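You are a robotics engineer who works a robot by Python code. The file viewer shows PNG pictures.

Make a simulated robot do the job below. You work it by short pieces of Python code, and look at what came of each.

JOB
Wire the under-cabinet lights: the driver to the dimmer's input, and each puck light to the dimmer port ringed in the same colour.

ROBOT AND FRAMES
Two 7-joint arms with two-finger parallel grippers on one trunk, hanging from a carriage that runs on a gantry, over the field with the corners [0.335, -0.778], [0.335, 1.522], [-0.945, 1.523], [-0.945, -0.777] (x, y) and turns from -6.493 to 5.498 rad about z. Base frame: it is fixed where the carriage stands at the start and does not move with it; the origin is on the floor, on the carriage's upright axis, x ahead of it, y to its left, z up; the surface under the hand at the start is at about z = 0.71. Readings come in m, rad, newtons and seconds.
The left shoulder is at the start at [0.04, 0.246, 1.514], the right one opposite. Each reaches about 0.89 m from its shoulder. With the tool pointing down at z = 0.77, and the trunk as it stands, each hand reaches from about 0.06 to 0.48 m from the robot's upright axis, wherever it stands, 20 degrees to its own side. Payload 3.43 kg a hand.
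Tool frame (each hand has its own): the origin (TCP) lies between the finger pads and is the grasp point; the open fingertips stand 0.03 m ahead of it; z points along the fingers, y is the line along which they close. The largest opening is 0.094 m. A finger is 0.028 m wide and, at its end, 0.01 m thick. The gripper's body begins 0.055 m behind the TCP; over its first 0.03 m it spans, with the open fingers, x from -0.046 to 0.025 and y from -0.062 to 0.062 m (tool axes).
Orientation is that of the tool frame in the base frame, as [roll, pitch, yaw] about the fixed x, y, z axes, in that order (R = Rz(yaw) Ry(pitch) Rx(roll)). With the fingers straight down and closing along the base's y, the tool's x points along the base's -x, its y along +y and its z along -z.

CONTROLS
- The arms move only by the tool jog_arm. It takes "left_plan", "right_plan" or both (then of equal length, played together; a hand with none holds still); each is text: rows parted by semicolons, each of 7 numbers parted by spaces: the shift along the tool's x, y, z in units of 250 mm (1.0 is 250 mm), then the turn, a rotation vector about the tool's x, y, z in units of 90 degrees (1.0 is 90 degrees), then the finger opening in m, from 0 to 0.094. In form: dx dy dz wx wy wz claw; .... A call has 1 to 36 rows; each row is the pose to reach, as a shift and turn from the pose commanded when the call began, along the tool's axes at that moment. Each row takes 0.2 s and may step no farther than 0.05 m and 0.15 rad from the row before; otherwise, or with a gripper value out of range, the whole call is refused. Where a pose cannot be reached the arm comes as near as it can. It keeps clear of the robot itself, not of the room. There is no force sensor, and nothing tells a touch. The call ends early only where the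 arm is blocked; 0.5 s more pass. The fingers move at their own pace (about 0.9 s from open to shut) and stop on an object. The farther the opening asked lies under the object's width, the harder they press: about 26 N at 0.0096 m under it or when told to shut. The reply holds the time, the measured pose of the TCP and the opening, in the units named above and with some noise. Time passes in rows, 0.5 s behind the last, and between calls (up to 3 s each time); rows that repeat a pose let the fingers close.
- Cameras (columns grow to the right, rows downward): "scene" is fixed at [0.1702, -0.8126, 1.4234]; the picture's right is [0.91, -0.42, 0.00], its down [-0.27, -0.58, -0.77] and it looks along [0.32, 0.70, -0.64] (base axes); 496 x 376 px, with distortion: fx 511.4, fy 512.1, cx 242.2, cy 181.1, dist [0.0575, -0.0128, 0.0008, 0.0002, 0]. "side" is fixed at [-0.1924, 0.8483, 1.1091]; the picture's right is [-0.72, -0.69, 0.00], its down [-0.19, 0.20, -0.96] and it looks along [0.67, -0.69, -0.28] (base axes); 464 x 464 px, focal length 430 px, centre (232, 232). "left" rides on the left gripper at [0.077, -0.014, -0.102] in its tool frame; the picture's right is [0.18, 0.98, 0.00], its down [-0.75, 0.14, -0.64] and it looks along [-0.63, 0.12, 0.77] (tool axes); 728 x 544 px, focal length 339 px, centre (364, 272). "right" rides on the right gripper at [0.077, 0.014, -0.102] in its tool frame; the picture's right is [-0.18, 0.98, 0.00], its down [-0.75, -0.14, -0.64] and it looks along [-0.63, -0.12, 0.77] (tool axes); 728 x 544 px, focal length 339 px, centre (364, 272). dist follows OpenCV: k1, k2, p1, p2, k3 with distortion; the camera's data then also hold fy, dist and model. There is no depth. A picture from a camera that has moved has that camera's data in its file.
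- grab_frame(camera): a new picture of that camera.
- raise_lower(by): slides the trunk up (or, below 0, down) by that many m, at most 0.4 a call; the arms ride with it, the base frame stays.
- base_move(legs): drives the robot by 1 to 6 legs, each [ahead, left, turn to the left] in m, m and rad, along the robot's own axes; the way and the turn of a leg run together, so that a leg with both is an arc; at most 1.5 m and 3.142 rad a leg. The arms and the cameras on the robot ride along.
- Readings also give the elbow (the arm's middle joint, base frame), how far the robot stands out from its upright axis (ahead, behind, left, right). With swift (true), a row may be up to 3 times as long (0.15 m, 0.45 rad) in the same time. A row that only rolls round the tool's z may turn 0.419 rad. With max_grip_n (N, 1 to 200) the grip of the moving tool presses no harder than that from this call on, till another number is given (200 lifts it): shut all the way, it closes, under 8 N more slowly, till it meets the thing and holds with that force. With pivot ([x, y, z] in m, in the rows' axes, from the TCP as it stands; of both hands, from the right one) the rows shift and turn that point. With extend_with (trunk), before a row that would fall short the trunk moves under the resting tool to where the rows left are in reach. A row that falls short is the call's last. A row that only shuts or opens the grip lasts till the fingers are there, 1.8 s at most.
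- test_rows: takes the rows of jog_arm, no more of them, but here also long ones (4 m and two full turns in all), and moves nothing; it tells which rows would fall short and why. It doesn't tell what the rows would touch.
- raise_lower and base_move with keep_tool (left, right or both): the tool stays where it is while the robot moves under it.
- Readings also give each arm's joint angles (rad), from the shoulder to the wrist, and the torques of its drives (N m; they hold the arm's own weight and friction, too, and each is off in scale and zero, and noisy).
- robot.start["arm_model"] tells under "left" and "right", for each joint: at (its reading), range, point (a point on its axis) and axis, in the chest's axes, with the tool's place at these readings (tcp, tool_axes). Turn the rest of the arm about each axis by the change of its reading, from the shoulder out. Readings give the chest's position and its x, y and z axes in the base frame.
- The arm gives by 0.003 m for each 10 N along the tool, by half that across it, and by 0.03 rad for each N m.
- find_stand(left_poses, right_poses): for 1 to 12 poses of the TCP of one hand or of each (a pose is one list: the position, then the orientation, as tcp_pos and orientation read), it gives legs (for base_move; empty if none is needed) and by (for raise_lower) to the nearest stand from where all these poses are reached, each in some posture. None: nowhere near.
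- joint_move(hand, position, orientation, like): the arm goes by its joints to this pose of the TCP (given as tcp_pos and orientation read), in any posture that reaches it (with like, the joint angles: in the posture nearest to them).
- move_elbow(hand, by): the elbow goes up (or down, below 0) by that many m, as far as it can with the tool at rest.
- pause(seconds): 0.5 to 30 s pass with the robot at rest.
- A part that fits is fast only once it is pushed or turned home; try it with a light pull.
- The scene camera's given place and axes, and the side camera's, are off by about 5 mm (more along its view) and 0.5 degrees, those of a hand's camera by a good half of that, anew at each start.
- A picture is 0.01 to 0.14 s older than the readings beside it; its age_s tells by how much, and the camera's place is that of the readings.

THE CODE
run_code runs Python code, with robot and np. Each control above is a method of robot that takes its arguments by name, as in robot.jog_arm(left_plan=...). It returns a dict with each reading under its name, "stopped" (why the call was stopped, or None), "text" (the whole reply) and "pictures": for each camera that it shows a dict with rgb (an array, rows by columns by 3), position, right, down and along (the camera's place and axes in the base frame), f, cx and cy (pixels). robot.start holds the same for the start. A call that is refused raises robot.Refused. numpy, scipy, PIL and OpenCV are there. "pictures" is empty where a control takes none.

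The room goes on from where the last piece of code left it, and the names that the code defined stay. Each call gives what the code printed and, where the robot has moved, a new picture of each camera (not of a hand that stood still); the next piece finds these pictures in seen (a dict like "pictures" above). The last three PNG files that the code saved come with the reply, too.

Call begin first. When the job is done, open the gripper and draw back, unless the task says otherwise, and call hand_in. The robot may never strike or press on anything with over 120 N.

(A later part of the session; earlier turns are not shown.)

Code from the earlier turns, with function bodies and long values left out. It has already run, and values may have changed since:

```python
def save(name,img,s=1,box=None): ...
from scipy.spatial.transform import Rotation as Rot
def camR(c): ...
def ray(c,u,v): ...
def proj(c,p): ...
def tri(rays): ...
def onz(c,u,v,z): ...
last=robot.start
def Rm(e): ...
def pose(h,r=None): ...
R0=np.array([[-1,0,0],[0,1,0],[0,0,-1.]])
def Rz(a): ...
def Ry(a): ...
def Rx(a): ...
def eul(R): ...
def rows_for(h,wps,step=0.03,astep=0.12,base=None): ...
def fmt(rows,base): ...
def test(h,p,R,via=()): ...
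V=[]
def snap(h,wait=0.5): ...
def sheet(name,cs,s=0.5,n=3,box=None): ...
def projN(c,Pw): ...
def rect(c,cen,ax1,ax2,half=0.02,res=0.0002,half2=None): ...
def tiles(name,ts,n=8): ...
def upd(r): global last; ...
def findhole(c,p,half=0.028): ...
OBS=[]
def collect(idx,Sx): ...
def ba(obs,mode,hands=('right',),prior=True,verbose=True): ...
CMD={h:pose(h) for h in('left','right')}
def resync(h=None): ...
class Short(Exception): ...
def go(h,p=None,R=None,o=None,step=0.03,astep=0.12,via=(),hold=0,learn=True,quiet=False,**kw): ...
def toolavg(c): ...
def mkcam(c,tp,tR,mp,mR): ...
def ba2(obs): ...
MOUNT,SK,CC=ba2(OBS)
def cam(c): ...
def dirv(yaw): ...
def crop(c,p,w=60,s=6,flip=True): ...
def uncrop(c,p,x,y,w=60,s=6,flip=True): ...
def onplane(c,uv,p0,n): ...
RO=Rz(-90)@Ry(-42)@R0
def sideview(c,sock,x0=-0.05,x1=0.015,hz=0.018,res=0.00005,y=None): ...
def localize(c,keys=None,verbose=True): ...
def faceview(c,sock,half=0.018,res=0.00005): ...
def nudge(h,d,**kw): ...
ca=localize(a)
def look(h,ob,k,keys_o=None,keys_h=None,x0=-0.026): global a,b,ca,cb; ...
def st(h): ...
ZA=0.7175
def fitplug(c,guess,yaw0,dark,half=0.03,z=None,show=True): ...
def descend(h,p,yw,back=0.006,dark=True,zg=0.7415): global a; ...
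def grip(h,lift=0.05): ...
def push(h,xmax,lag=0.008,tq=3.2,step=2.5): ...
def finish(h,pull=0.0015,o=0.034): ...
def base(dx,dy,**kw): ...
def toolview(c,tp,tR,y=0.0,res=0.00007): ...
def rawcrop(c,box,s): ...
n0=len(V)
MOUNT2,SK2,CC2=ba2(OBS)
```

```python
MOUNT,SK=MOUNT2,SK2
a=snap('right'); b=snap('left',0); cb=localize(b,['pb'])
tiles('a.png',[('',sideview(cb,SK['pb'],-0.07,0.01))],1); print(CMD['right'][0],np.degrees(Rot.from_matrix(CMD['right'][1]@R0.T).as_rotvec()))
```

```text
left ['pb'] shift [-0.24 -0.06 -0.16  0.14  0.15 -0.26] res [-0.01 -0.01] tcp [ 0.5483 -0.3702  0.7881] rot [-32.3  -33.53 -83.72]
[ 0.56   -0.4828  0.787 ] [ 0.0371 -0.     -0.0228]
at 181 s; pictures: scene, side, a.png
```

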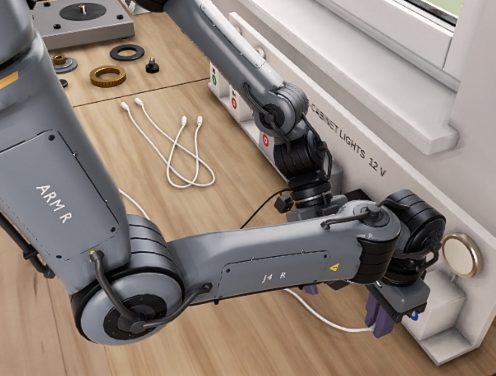

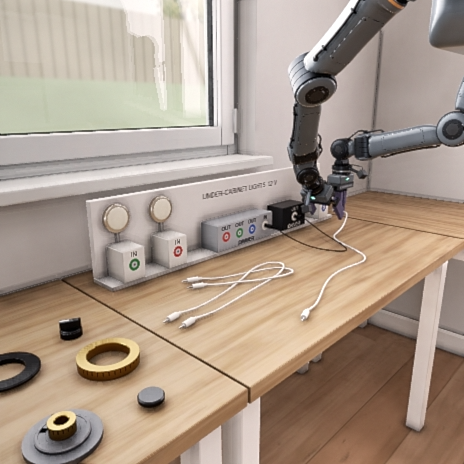

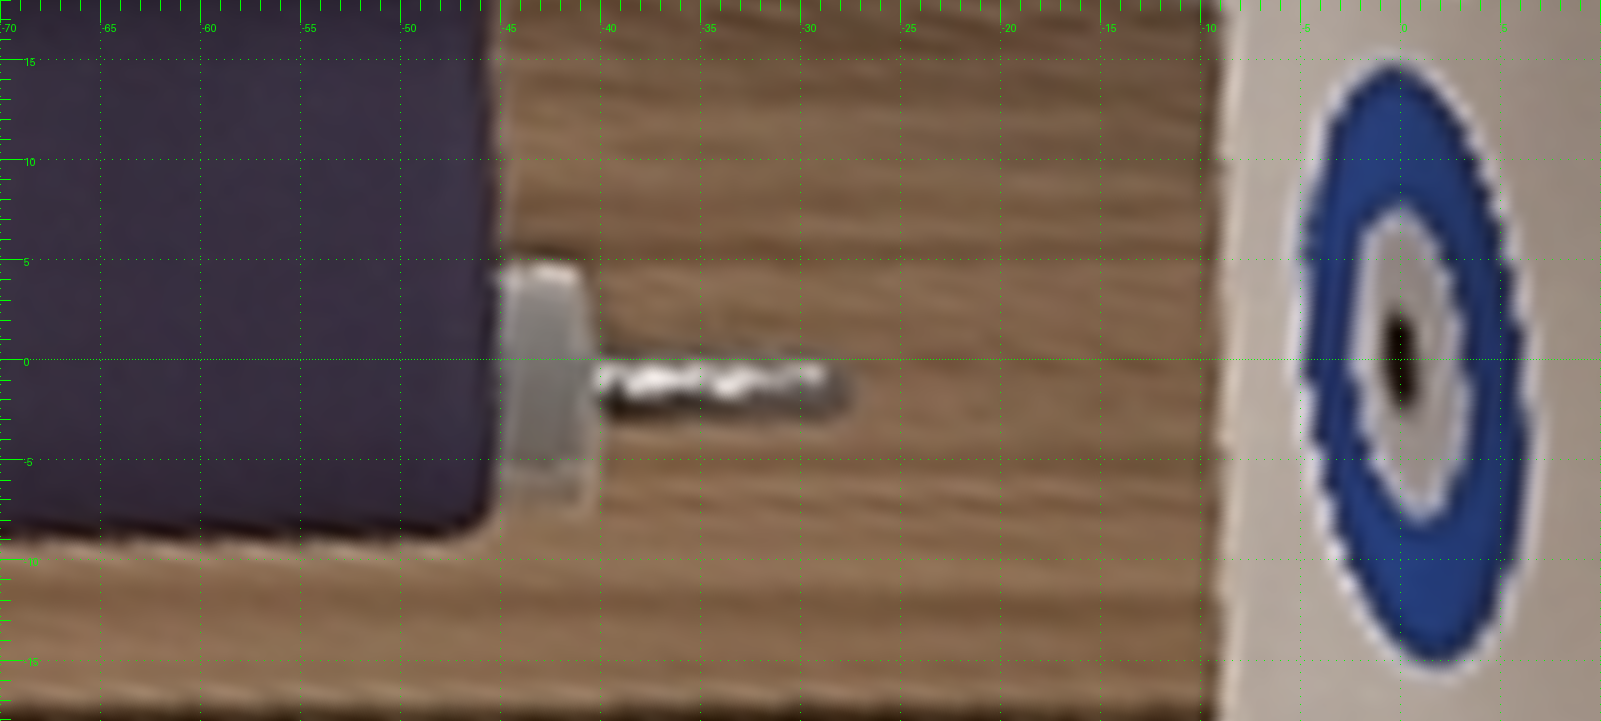

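```python
def look(h,ob,k,keys_o=None,keys_h=None,x0=-0.026):
    global a,b,ca,cb
    a=snap(h); b=snap(ob,0)
    ca=localize(a,keys_h or ['none']); cb=localize(b,keys_o)
    tip=ca['ep']+ca['eR']@np.array([-0.032,-0.0002,0.025]); s=SK[k].copy(); s[1]=tip[1]
    fv=faceview(ca,s).astype(float); fv=(255*(fv/255)**0.7).astype(np.uint8)
    tiles('a.png',[('',sideview(cb,SK[k],x0,x0+0.036)),('',fv)],2)
    print('tip y - socket y (mm) %.2f'%((tip[1]-SK[k][1])*1000),'torq',last[h+'_joint torques'],'cmd',CMD[h][0])
nudge('right',[24.5,-0.2,1.3],step=0.007)
look('right','left','pb',['pb'])
```

```text
right at [ 0.583  -0.4824  0.7881] err [-1.5  0.5 -0.2] mm [ 0.05 -0.06  0.46] deg open 0.0107
no holes
left ['pb'] shift [-0.25 -0.06 -0.17  0.15  0.16 -0.26] res [-0.01 -0.01] tcp [ 0.5483 -0.3702  0.7881] rot [-32.3  -33.53 -83.72]
tip y - socket y (mm) 0.19 torq [14.35, -1.66, -1.2, 7.76, 0.0, -0.03, -0.14] cmd [ 0.5845 -0.4829  0.7883]
at 183 s; pictures: scene, right, side, a.png
```

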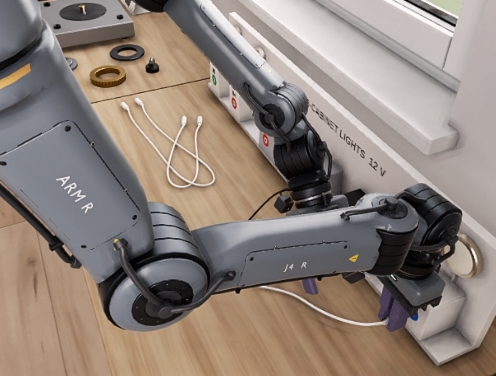

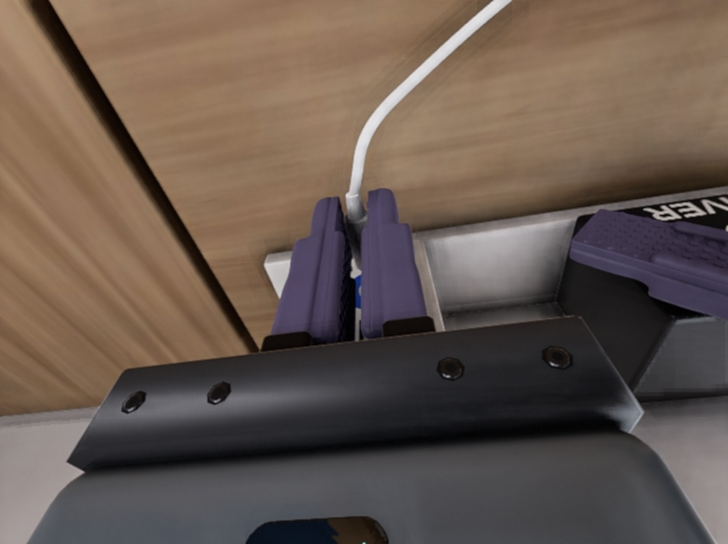

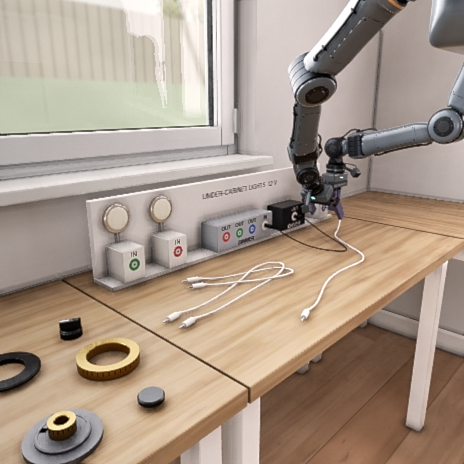

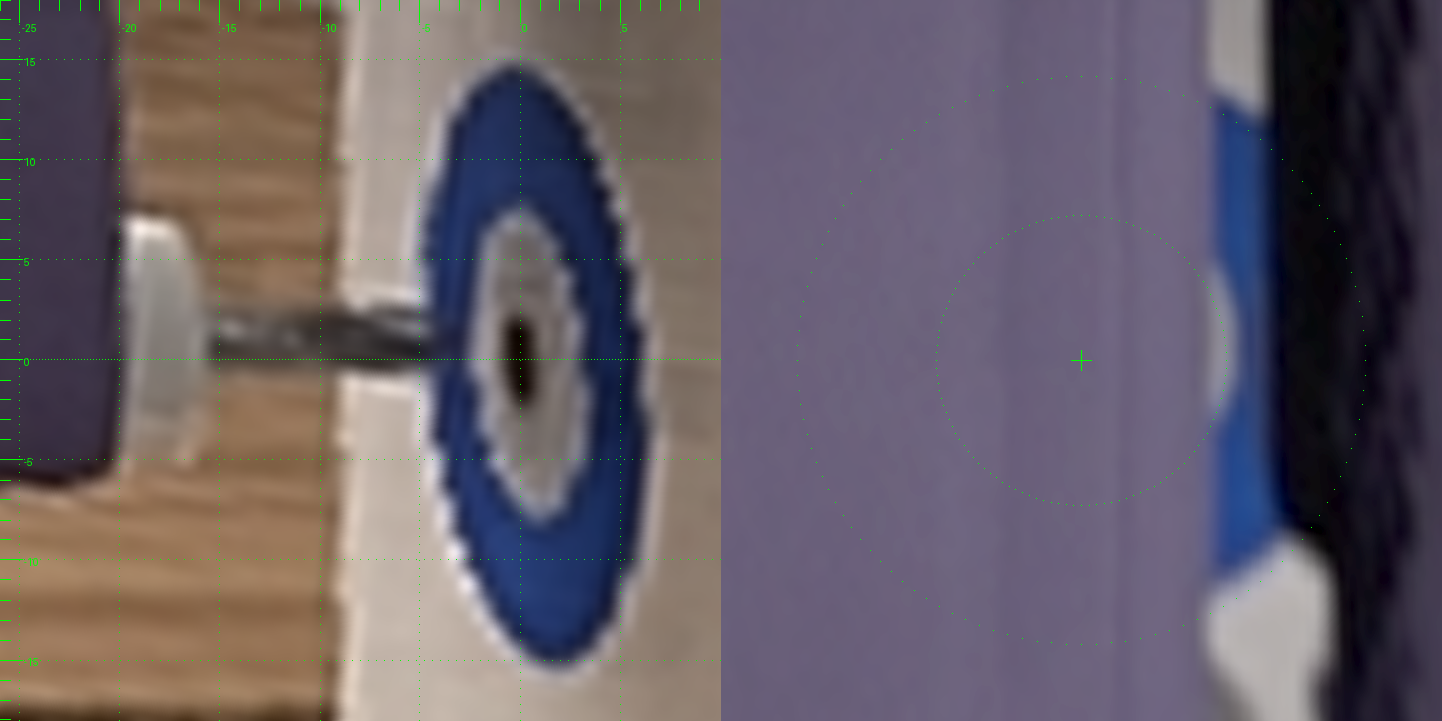

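```python
nudge('right',[2,-0.3,-0.8])
look('right','left','pb',['pb'])
```

```text
right at [ 0.5855 -0.483   0.7883] err [-1.   0.3  0.8] mm [ 0.05 -0.06  0.46] deg open 0.0107
no holes
no holes
tip y - socket y (mm) -0.48 torq [14.02, -0.83, -1.36, 7.01, 0.07, 0.11, -0.13] cmd [ 0.5865 -0.4833  0.7875]
at 184 s; pictures: scene, side, a.png
```

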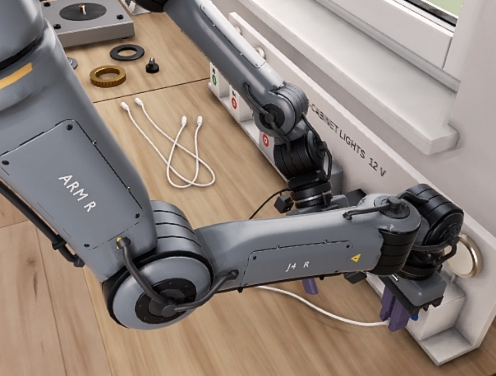

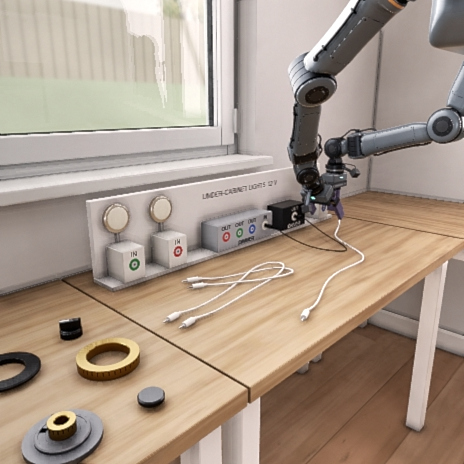

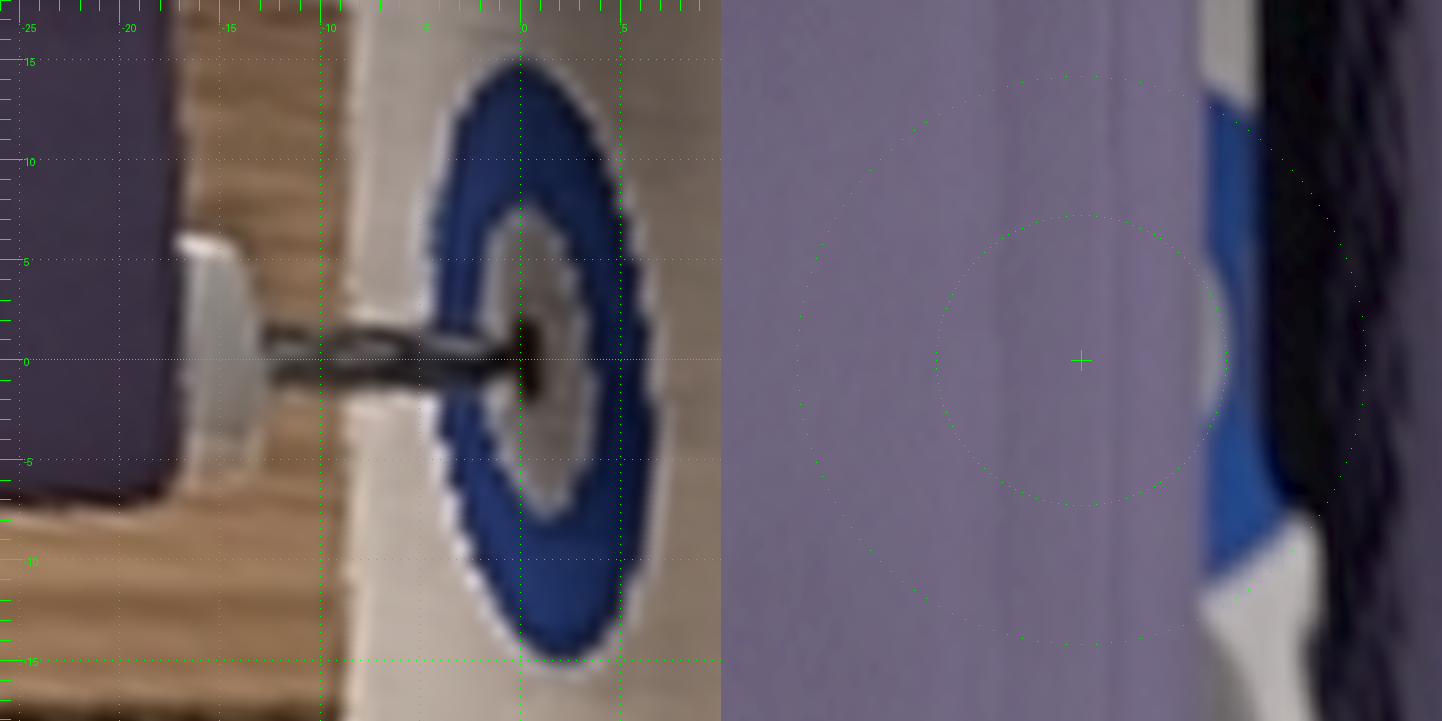

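```python
push('right',0.595,lag=0.005,tq=2.0)
look('right','left','pb',['none'])
```

```text
cmd 0.5890 meas [ 0.5884 -0.4827  0.7874] tq [0.11, 0.15, -0.07] open 0.0107
cmd 0.5915 meas [ 0.5894 -0.4828  0.787 ] tq [0.0, 0.25, -0.06] open 0.0107
cmd 0.5940 meas [ 0.5921 -0.4827  0.7883] tq [0.08, 0.61, -0.11] open 0.0107
cmd 0.5965 meas [ 0.5943 -0.4817  0.7875] tq [0.09, 0.74, -0.2] open 0.0107
no holes
no holes
tip y - socket y (mm) 1.00 torq [15.85, -0.37, -1.88, 7.39, 0.16, 0.59, -0.08] cmd [ 0.5965 -0.4833  0.7875]
at 187 s; pictures: scene, right, side, a.png
```

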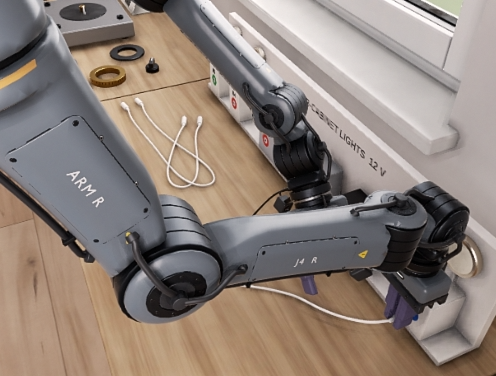

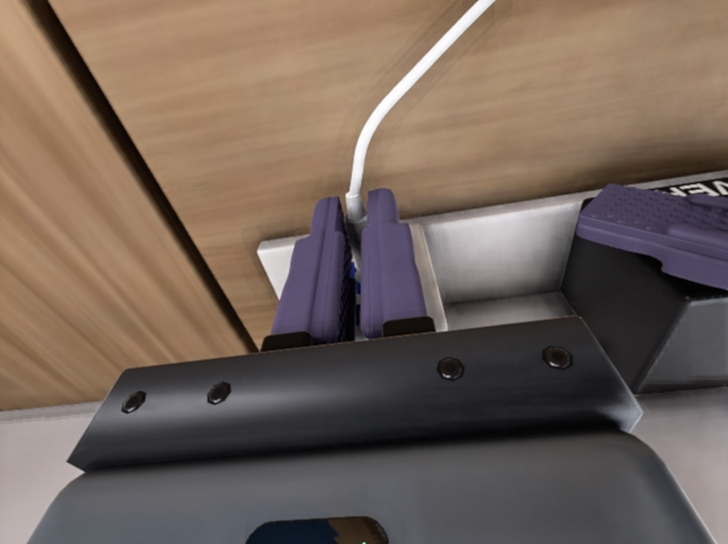

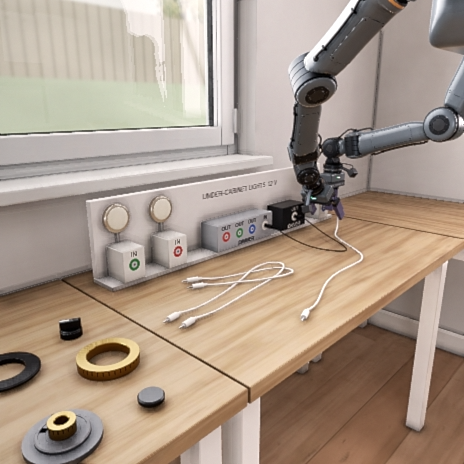

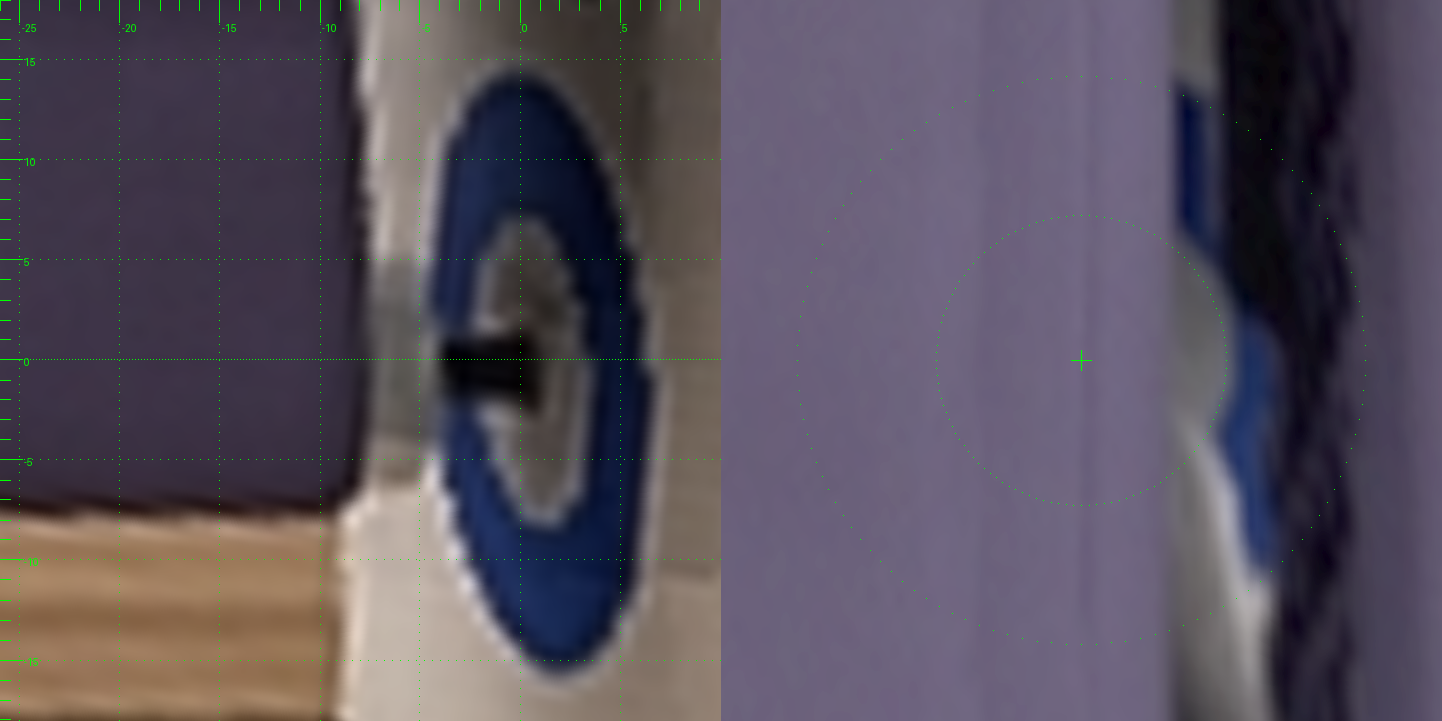

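```python
push('right',0.612,lag=0.0075,tq=3.0)
look('right','left','pb',['none'])
```

```text
cmd 0.5990 meas [ 0.5952 -0.4841  0.7873] tq [0.19, 1.16, -0.05] open 0.0107
cmd 0.6015 meas [ 0.5972 -0.4833  0.7875] tq [0.26, 1.8, -0.06] open 0.0107
cmd 0.6040 meas [ 0.5978 -0.4815  0.7866] tq [0.23, 2.33, -0.01] open 0.0107
cmd 0.6065 meas [ 0.6015 -0.4821  0.7884] tq [0.32, 2.04, -0.15] open 0.0107
cmd 0.6090 meas [ 0.6016 -0.4821  0.7884] tq [0.22, 2.73, -0.15] open 0.0107
cmd 0.6115 meas [ 0.6019 -0.4821  0.7881] tq [0.4, 3.56, -0.05] open 0.0107
no holes
no holes
tip y - socket y (mm) 0.29 torq [22.08, 0.06, -0.89, 9.22, 0.4, 3.66, -0.1] cmd [ 0.6115 -0.4833  0.7875]
at 190 s; pictures: scene, right, left, side, a.png
```

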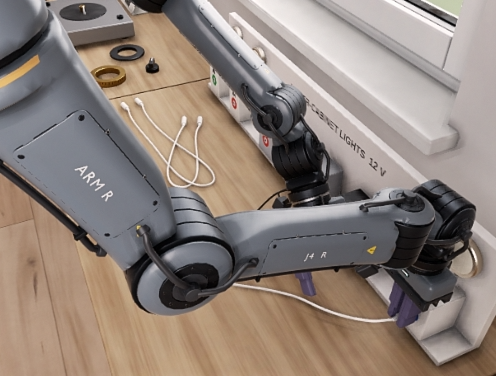

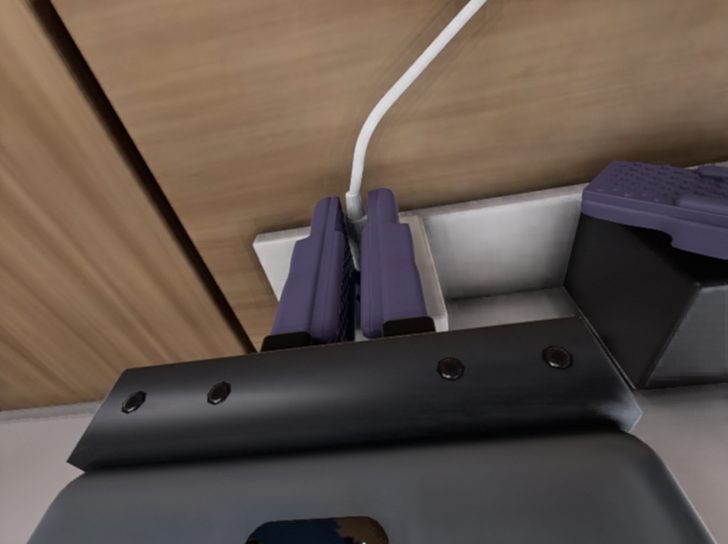

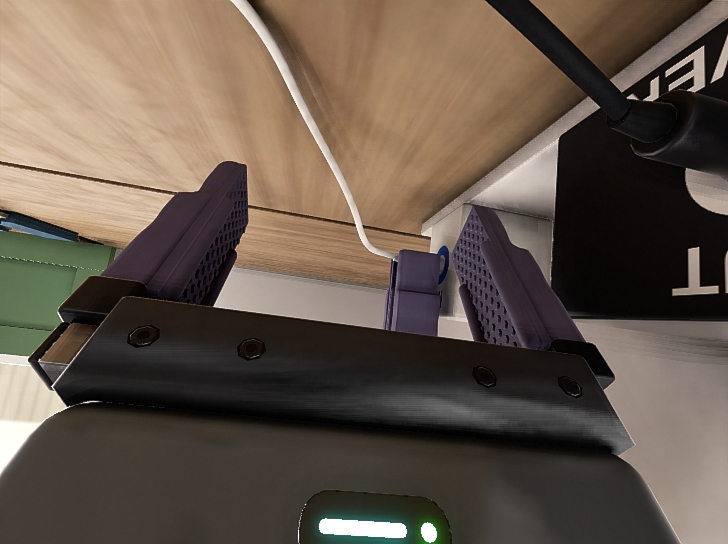

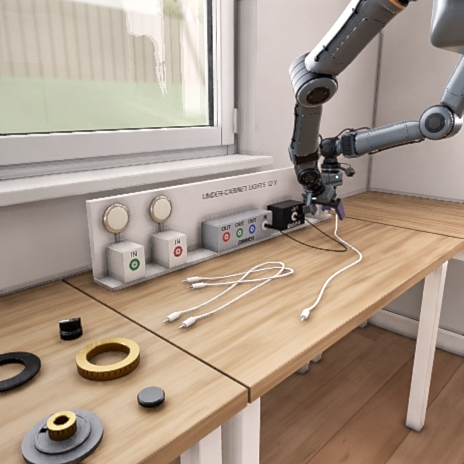

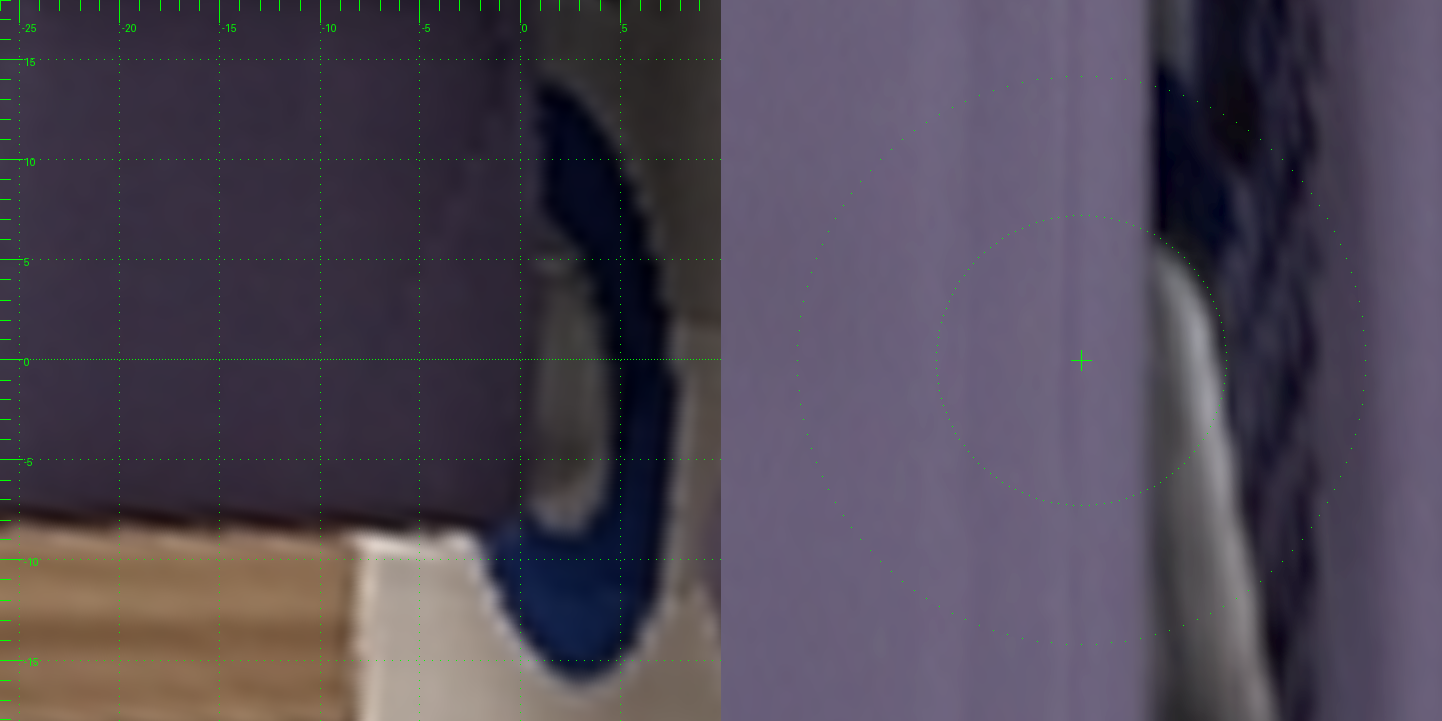

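```python
finish('right',pull=0.002)
look('right','left','pb',['none'],x0=-0.03)
```

```text
cmd 0.6026 meas [ 0.6008 -0.484   0.7863] tq [0.13, 0.56, -0.04]
cmd 0.5996 meas [ 0.6006 -0.4839  0.7862] tq [-0.04, -0.35, -0.13]
cmd 0.6036 meas [ 0.6007 -0.484   0.7863] tq [0.12, 0.43, -0.15]
right at [ 0.6026 -0.4827  0.7882] err [-1.   0.5  0.7] mm [-0.06 -0.17  0.4 ] deg open 0.0339
right at [ 0.5928 -0.4832  0.8377] err [-0.8  0.   0.2] mm [-0.06 -0.17  0.4 ] deg open 0.0339
no holes
no holes
tip y - socket y (mm) -1.10 torq [13.87, -0.88, -0.88, 7.94, 0.06, 0.02, -0.11] cmd [ 0.5936 -0.4833  0.8375]
at 196 s; pictures: scene, right, left, side, a.png
```

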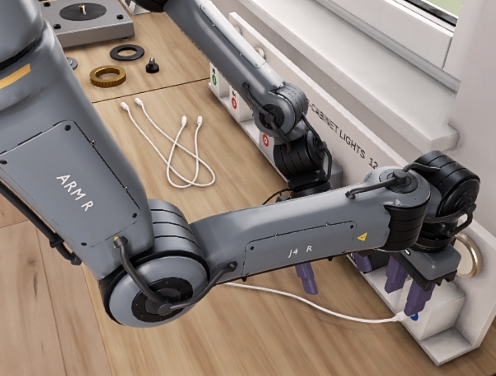

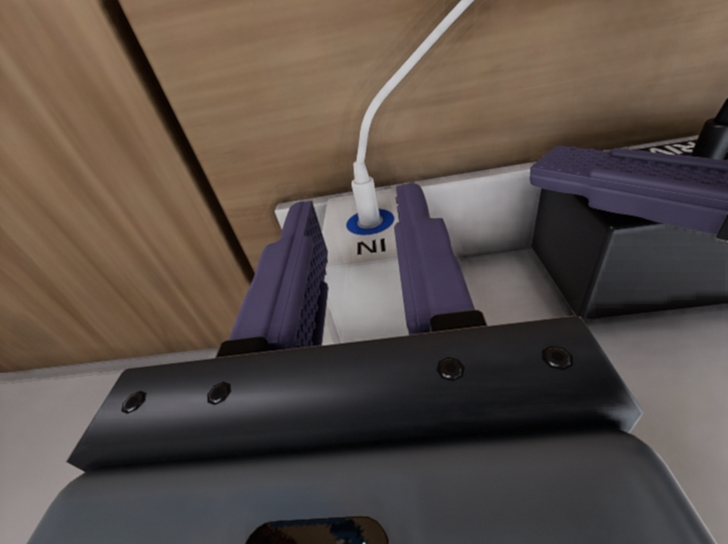

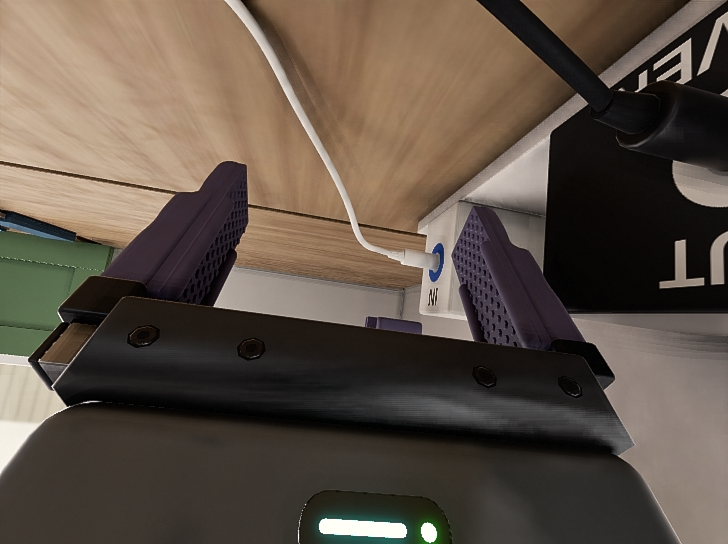

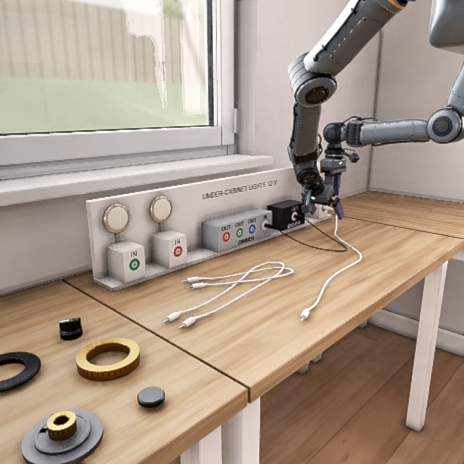

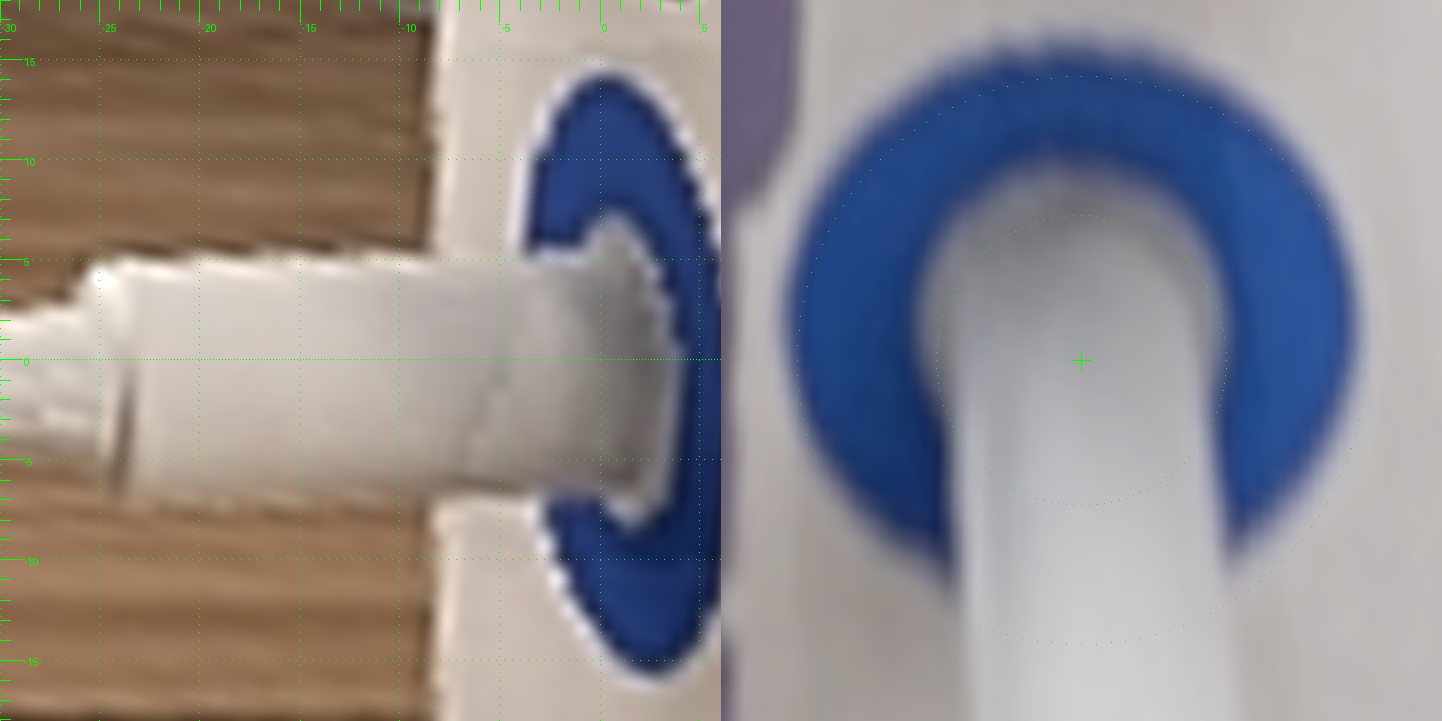

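```python
go('right',[0.54,-0.483,0.86],R0)
go('left',[0.53,-0.02,0.87],RO,via=[([0.535,-0.36,0.84],RO),([0.53,-0.25,0.87],RO)])
go('right',[0.42,-0.32,0.86],Rz(90)@R0)
base(-0.06,0.40)
g=onz(seen['side'],306,314,0.717)+[0.008,-0.004,0]; print(g)
go('right',[g[0],g[1]+0.01,0.81],Rz(110)@R0)
```

```text
right at [ 0.5401 -0.4821  0.8602] err [0.1 0.9 0.2] mm [-0.02 -0.29  0.38] deg open 0.0339
left at [ 0.5295 -0.0216  0.8701] err [-0.5 -1.6  0.1] mm [-0.11  0.03  0.16] deg open 0.0938
right at [ 0.4188 -0.3221  0.86  ] err [-1.2 -2.1  0. ] mm [-0.23  0.15  0.16] deg open 0.0339
chest [0.0289, 0.1666, 1.3852] [0.0294, 0.1683, -0.0] L [0.4678 0.3815 0.8703] R [0.3587 0.0821 0.8597]
[0.2445 0.1859 0.717 ]
right at [0.2429 0.1953 0.8111] err [-1.6 -0.6  1.1] mm [ 0.06  0.18 -0.13] deg open 0.0339
at 208 s; pictures: scene, right, left, side
```

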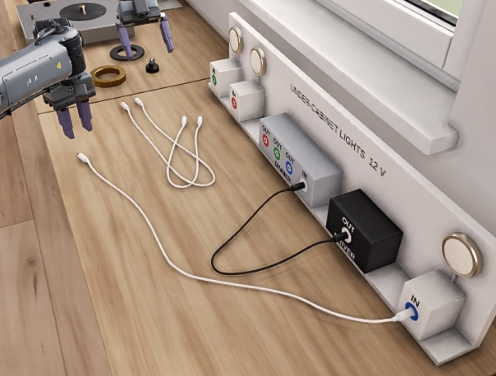

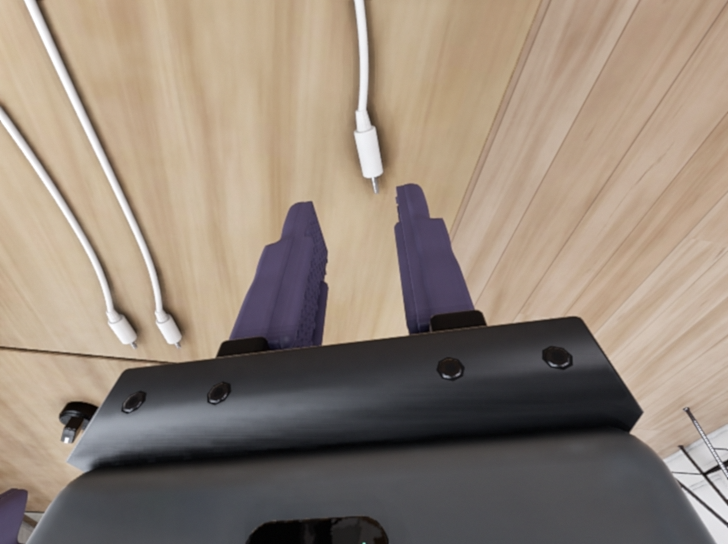

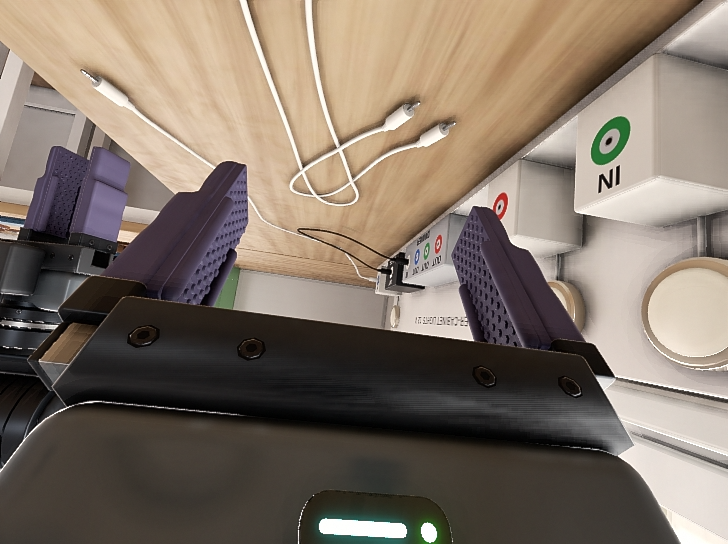

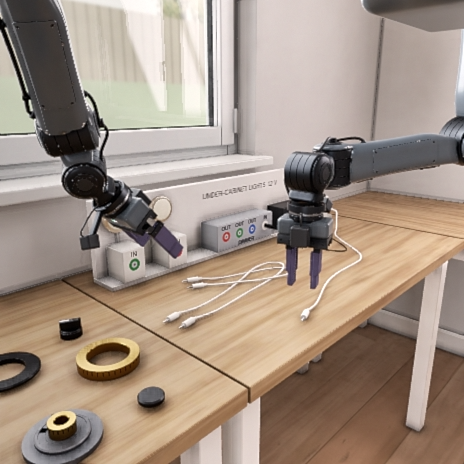

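```python
a=snap('right'); g=onz(cam(a),369,152,ZA)
p,yw,im=fitplug(cam(a),g,110,False)
pm,ywm=descend('right',p,yw,back=0.007,dark=False,zg=0.741)
```

```text
plug [0.2406 0.1882 0.7175] yaw 111.1 L 33.4 W 12.9
right at [0.2447 0.1805 0.7682] err [ 1.6 -1.1  0.2] mm [-0.12 -0.01 -0.16] deg open 0.0339
plug [0.2402 0.1883 0.7175] yaw 110.8 L 34.5 W 12.6
right at [0.2431 0.182  0.7408] err [ 0.3  0.3 -0.2] mm [-0.07  0.01  0.15] deg open 0.0339
at 211 s; pictures: scene, right, side, a.png
```

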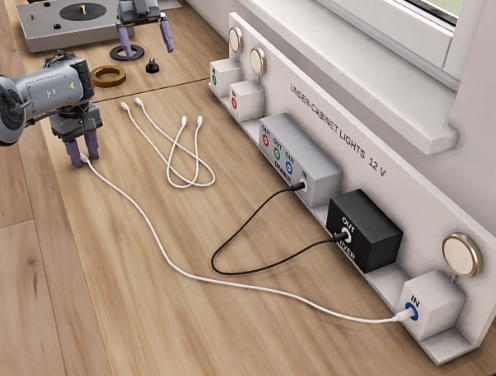

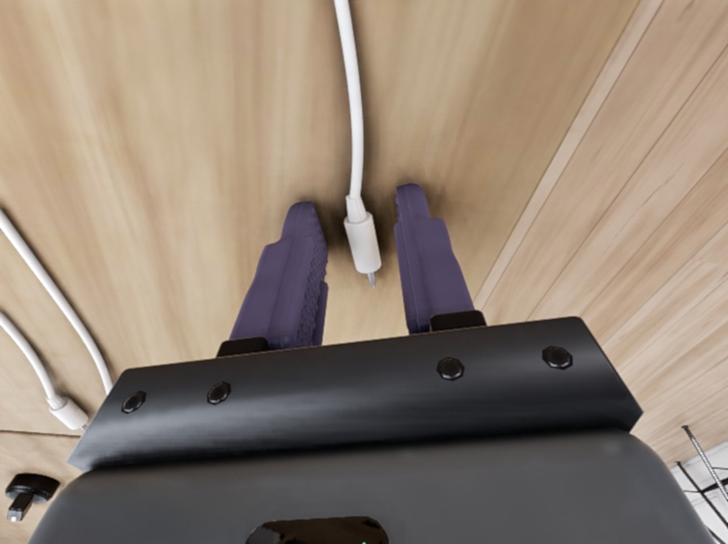

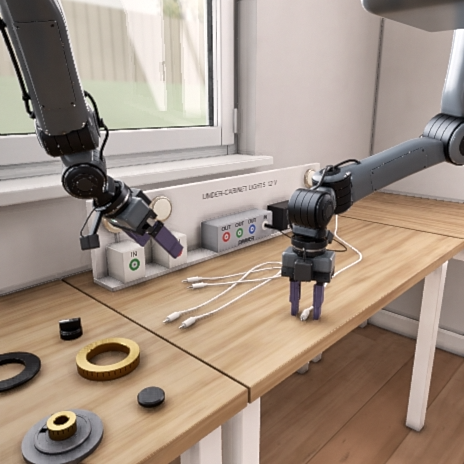

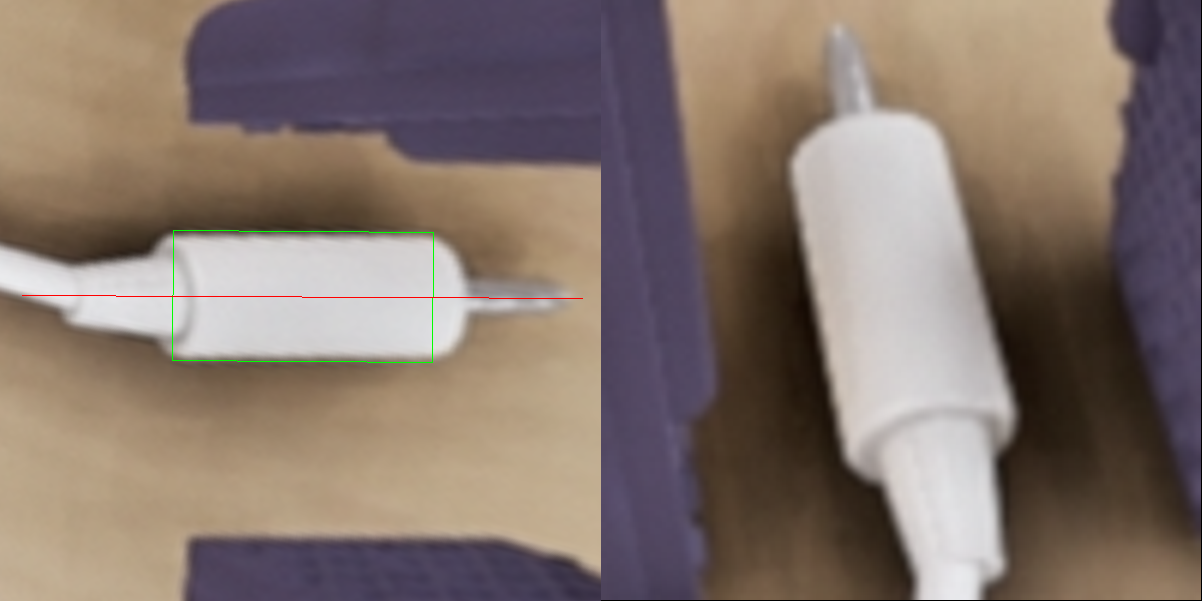

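```python
grip('right',0.02)
go('right',[0.47,-0.088,0.82],Rz(0)@R0,via=[([0.27,0.13,0.82],Rz(100)@R0),([0.36,0.0,0.84],Rz(50)@R0)],step=0.02,astep=0.1)
base(0.06,-0.12,keep_tool='right')
go('right',[0.56,-0.088,0.7875],R0,step=0.015)
go('left',[0.547,0.025,0.787],Rz(-88)@Ry(-42)@R0,via=[([0.535,0.08,0.82],RO)],step=0.02)
a=snap('right'); b=snap('left',0); cb=localize(b,['db','dg','dr']); ca=localize(a,['dg'])
tiles('a.png',[('',sideview(cb,SK['db'],-0.07,0.01))],1); print(CMD['right'][0],np.degrees(Rot.from_matrix(CMD['right'][1]@R0.T).as_rotvec()))
```

```text
right at [0.243  0.1819 0.7409] err [ 0.2  0.2 -0.1] mm [-0.07  0.01  0.04] deg open 0.0105
right at [0.2419 0.1807 0.7608] err [-0.9 -1.  -0.2] mm [-0.07  0.01  0.04] deg open 0.0105
right at [ 0.4711 -0.0876  0.8202] err [1.1 0.4 0.2] mm [ 0.15 -0.06  0.21] deg open 0.0106
chest [0.0908, 0.0481, 1.3868] [0.0906, 0.0465, -0.002] L [0.5288 0.262  0.8708] R [ 0.4725 -0.087   0.8208]
right at [ 0.5589 -0.0874  0.7868] err [-1.1  0.6 -0.7] mm [ 0.09 -0.06 -0.09] deg open 0.0105
left at [0.5455 0.0256 0.785 ] err [-1.5  0.6 -2. ] mm [-0.07  0.28 -0.12] deg open 0.0938
left ['dr', 'db'] shift [-0.04 -0.67  0.74  0.1  -0.44  0.42] res [-0.04  0.03  0.06 -0.01] tcp [0.5461 0.0251 0.7868] rot [-32.4  -33.   -83.72]
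right ['dg'] shift [ 0.17  0.03  0.2   0.09 -0.13 -0.06] res [0.   0.01] tcp [ 0.5591 -0.0875  0.7861] rot [ 0.13 -0.08 -0.03]
[ 0.5595 -0.0877  0.7872] [ 0.0456 -0.0287 -0.0456]
at 228 s; pictures: scene, right, left, side, a.png
```

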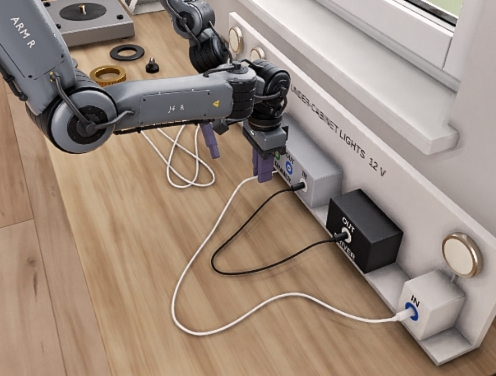

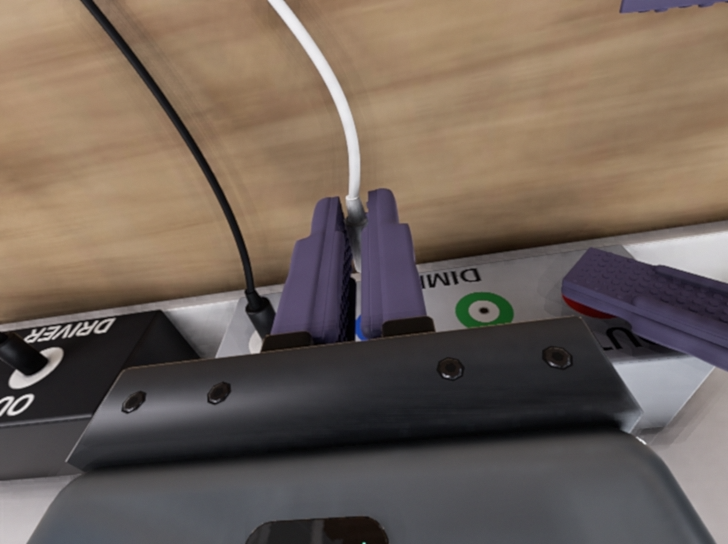

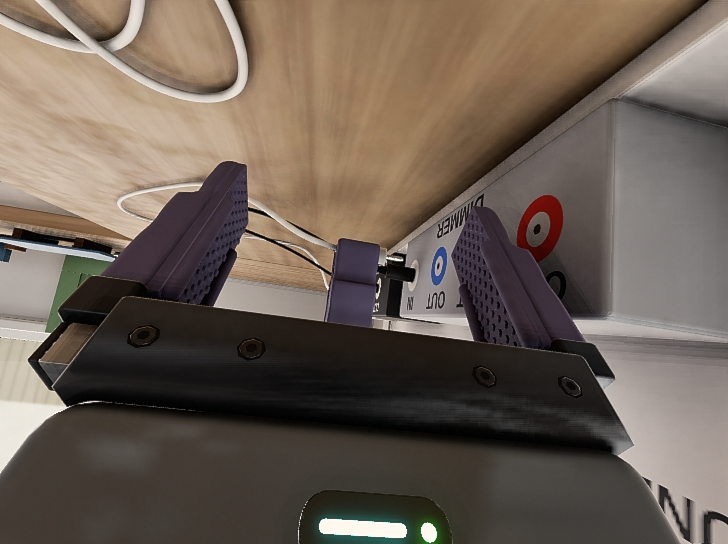

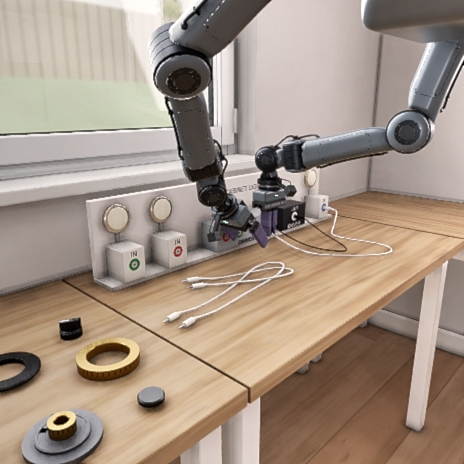

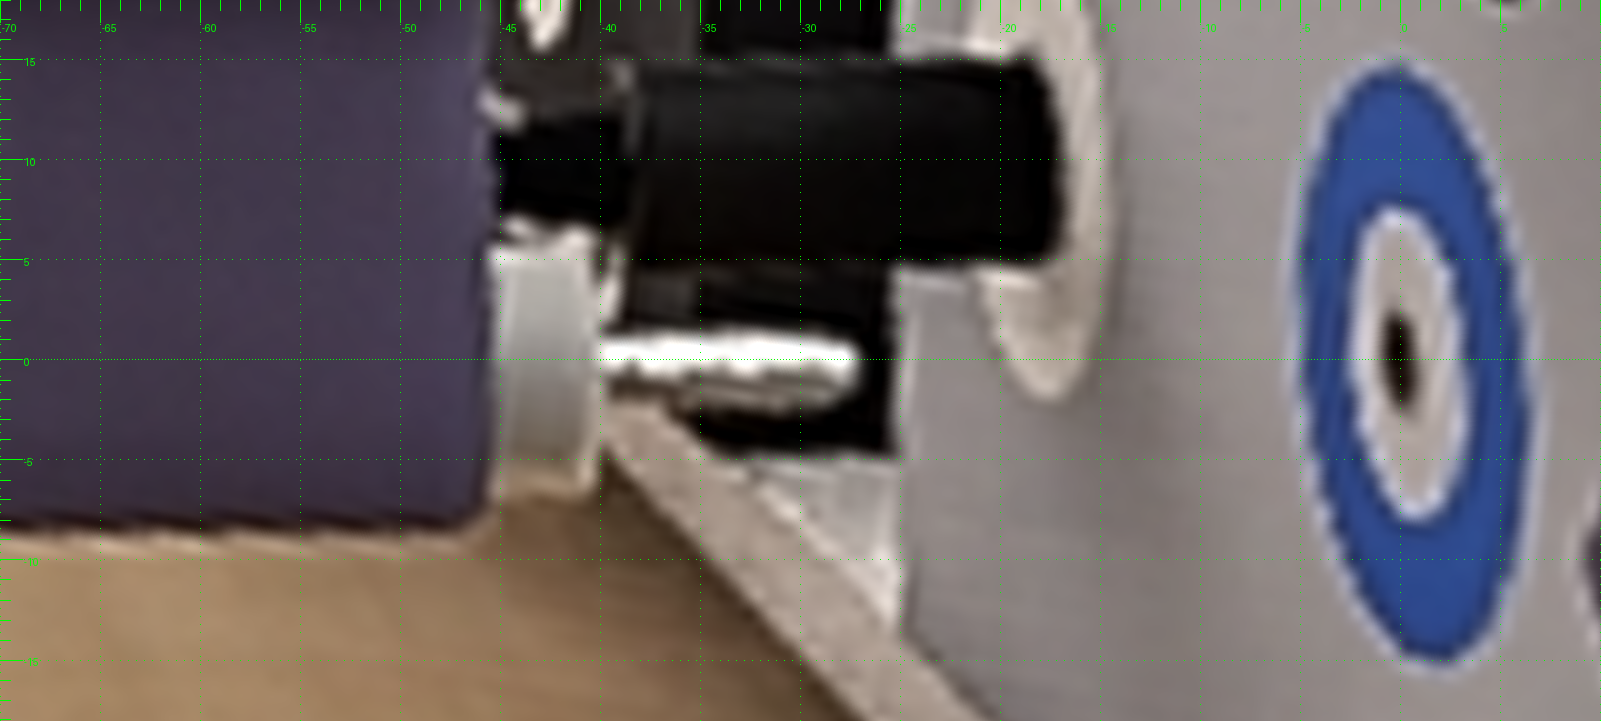

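```python
nudge('right',[24.5,-0.3,0.4],step=0.007)
look('right','left','db',['dr','db'],['dg'])
```

```text
right at [ 0.5837 -0.0881  0.7878] err [-0.2 -0.1  0.2] mm [ 0.05 -0.03 -0.05] deg open 0.0105
right ['dg'] shift [-0.43 -0.17 -0.45 -0.24  0.22  0.14] res [-0.01 -0.02] tcp [ 0.5837 -0.088   0.7874] rot [ 0.06 -0.03 -0.07]
left ['dr', 'db'] shift [-0.17 -0.55  0.02  0.17  0.02  0.66] res [-0.05  0.01  0.07 -0.01] tcp [0.5463 0.0254 0.787 ] rot [-32.41 -32.98 -83.7 ]
tip y - socket y (mm) -0.21 torq [14.76, -4.04, -1.06, 7.81, -0.03, 0.06, -0.13] cmd [ 0.5839 -0.088   0.7875]
at 230 s; pictures: scene, right, side, a.png
```

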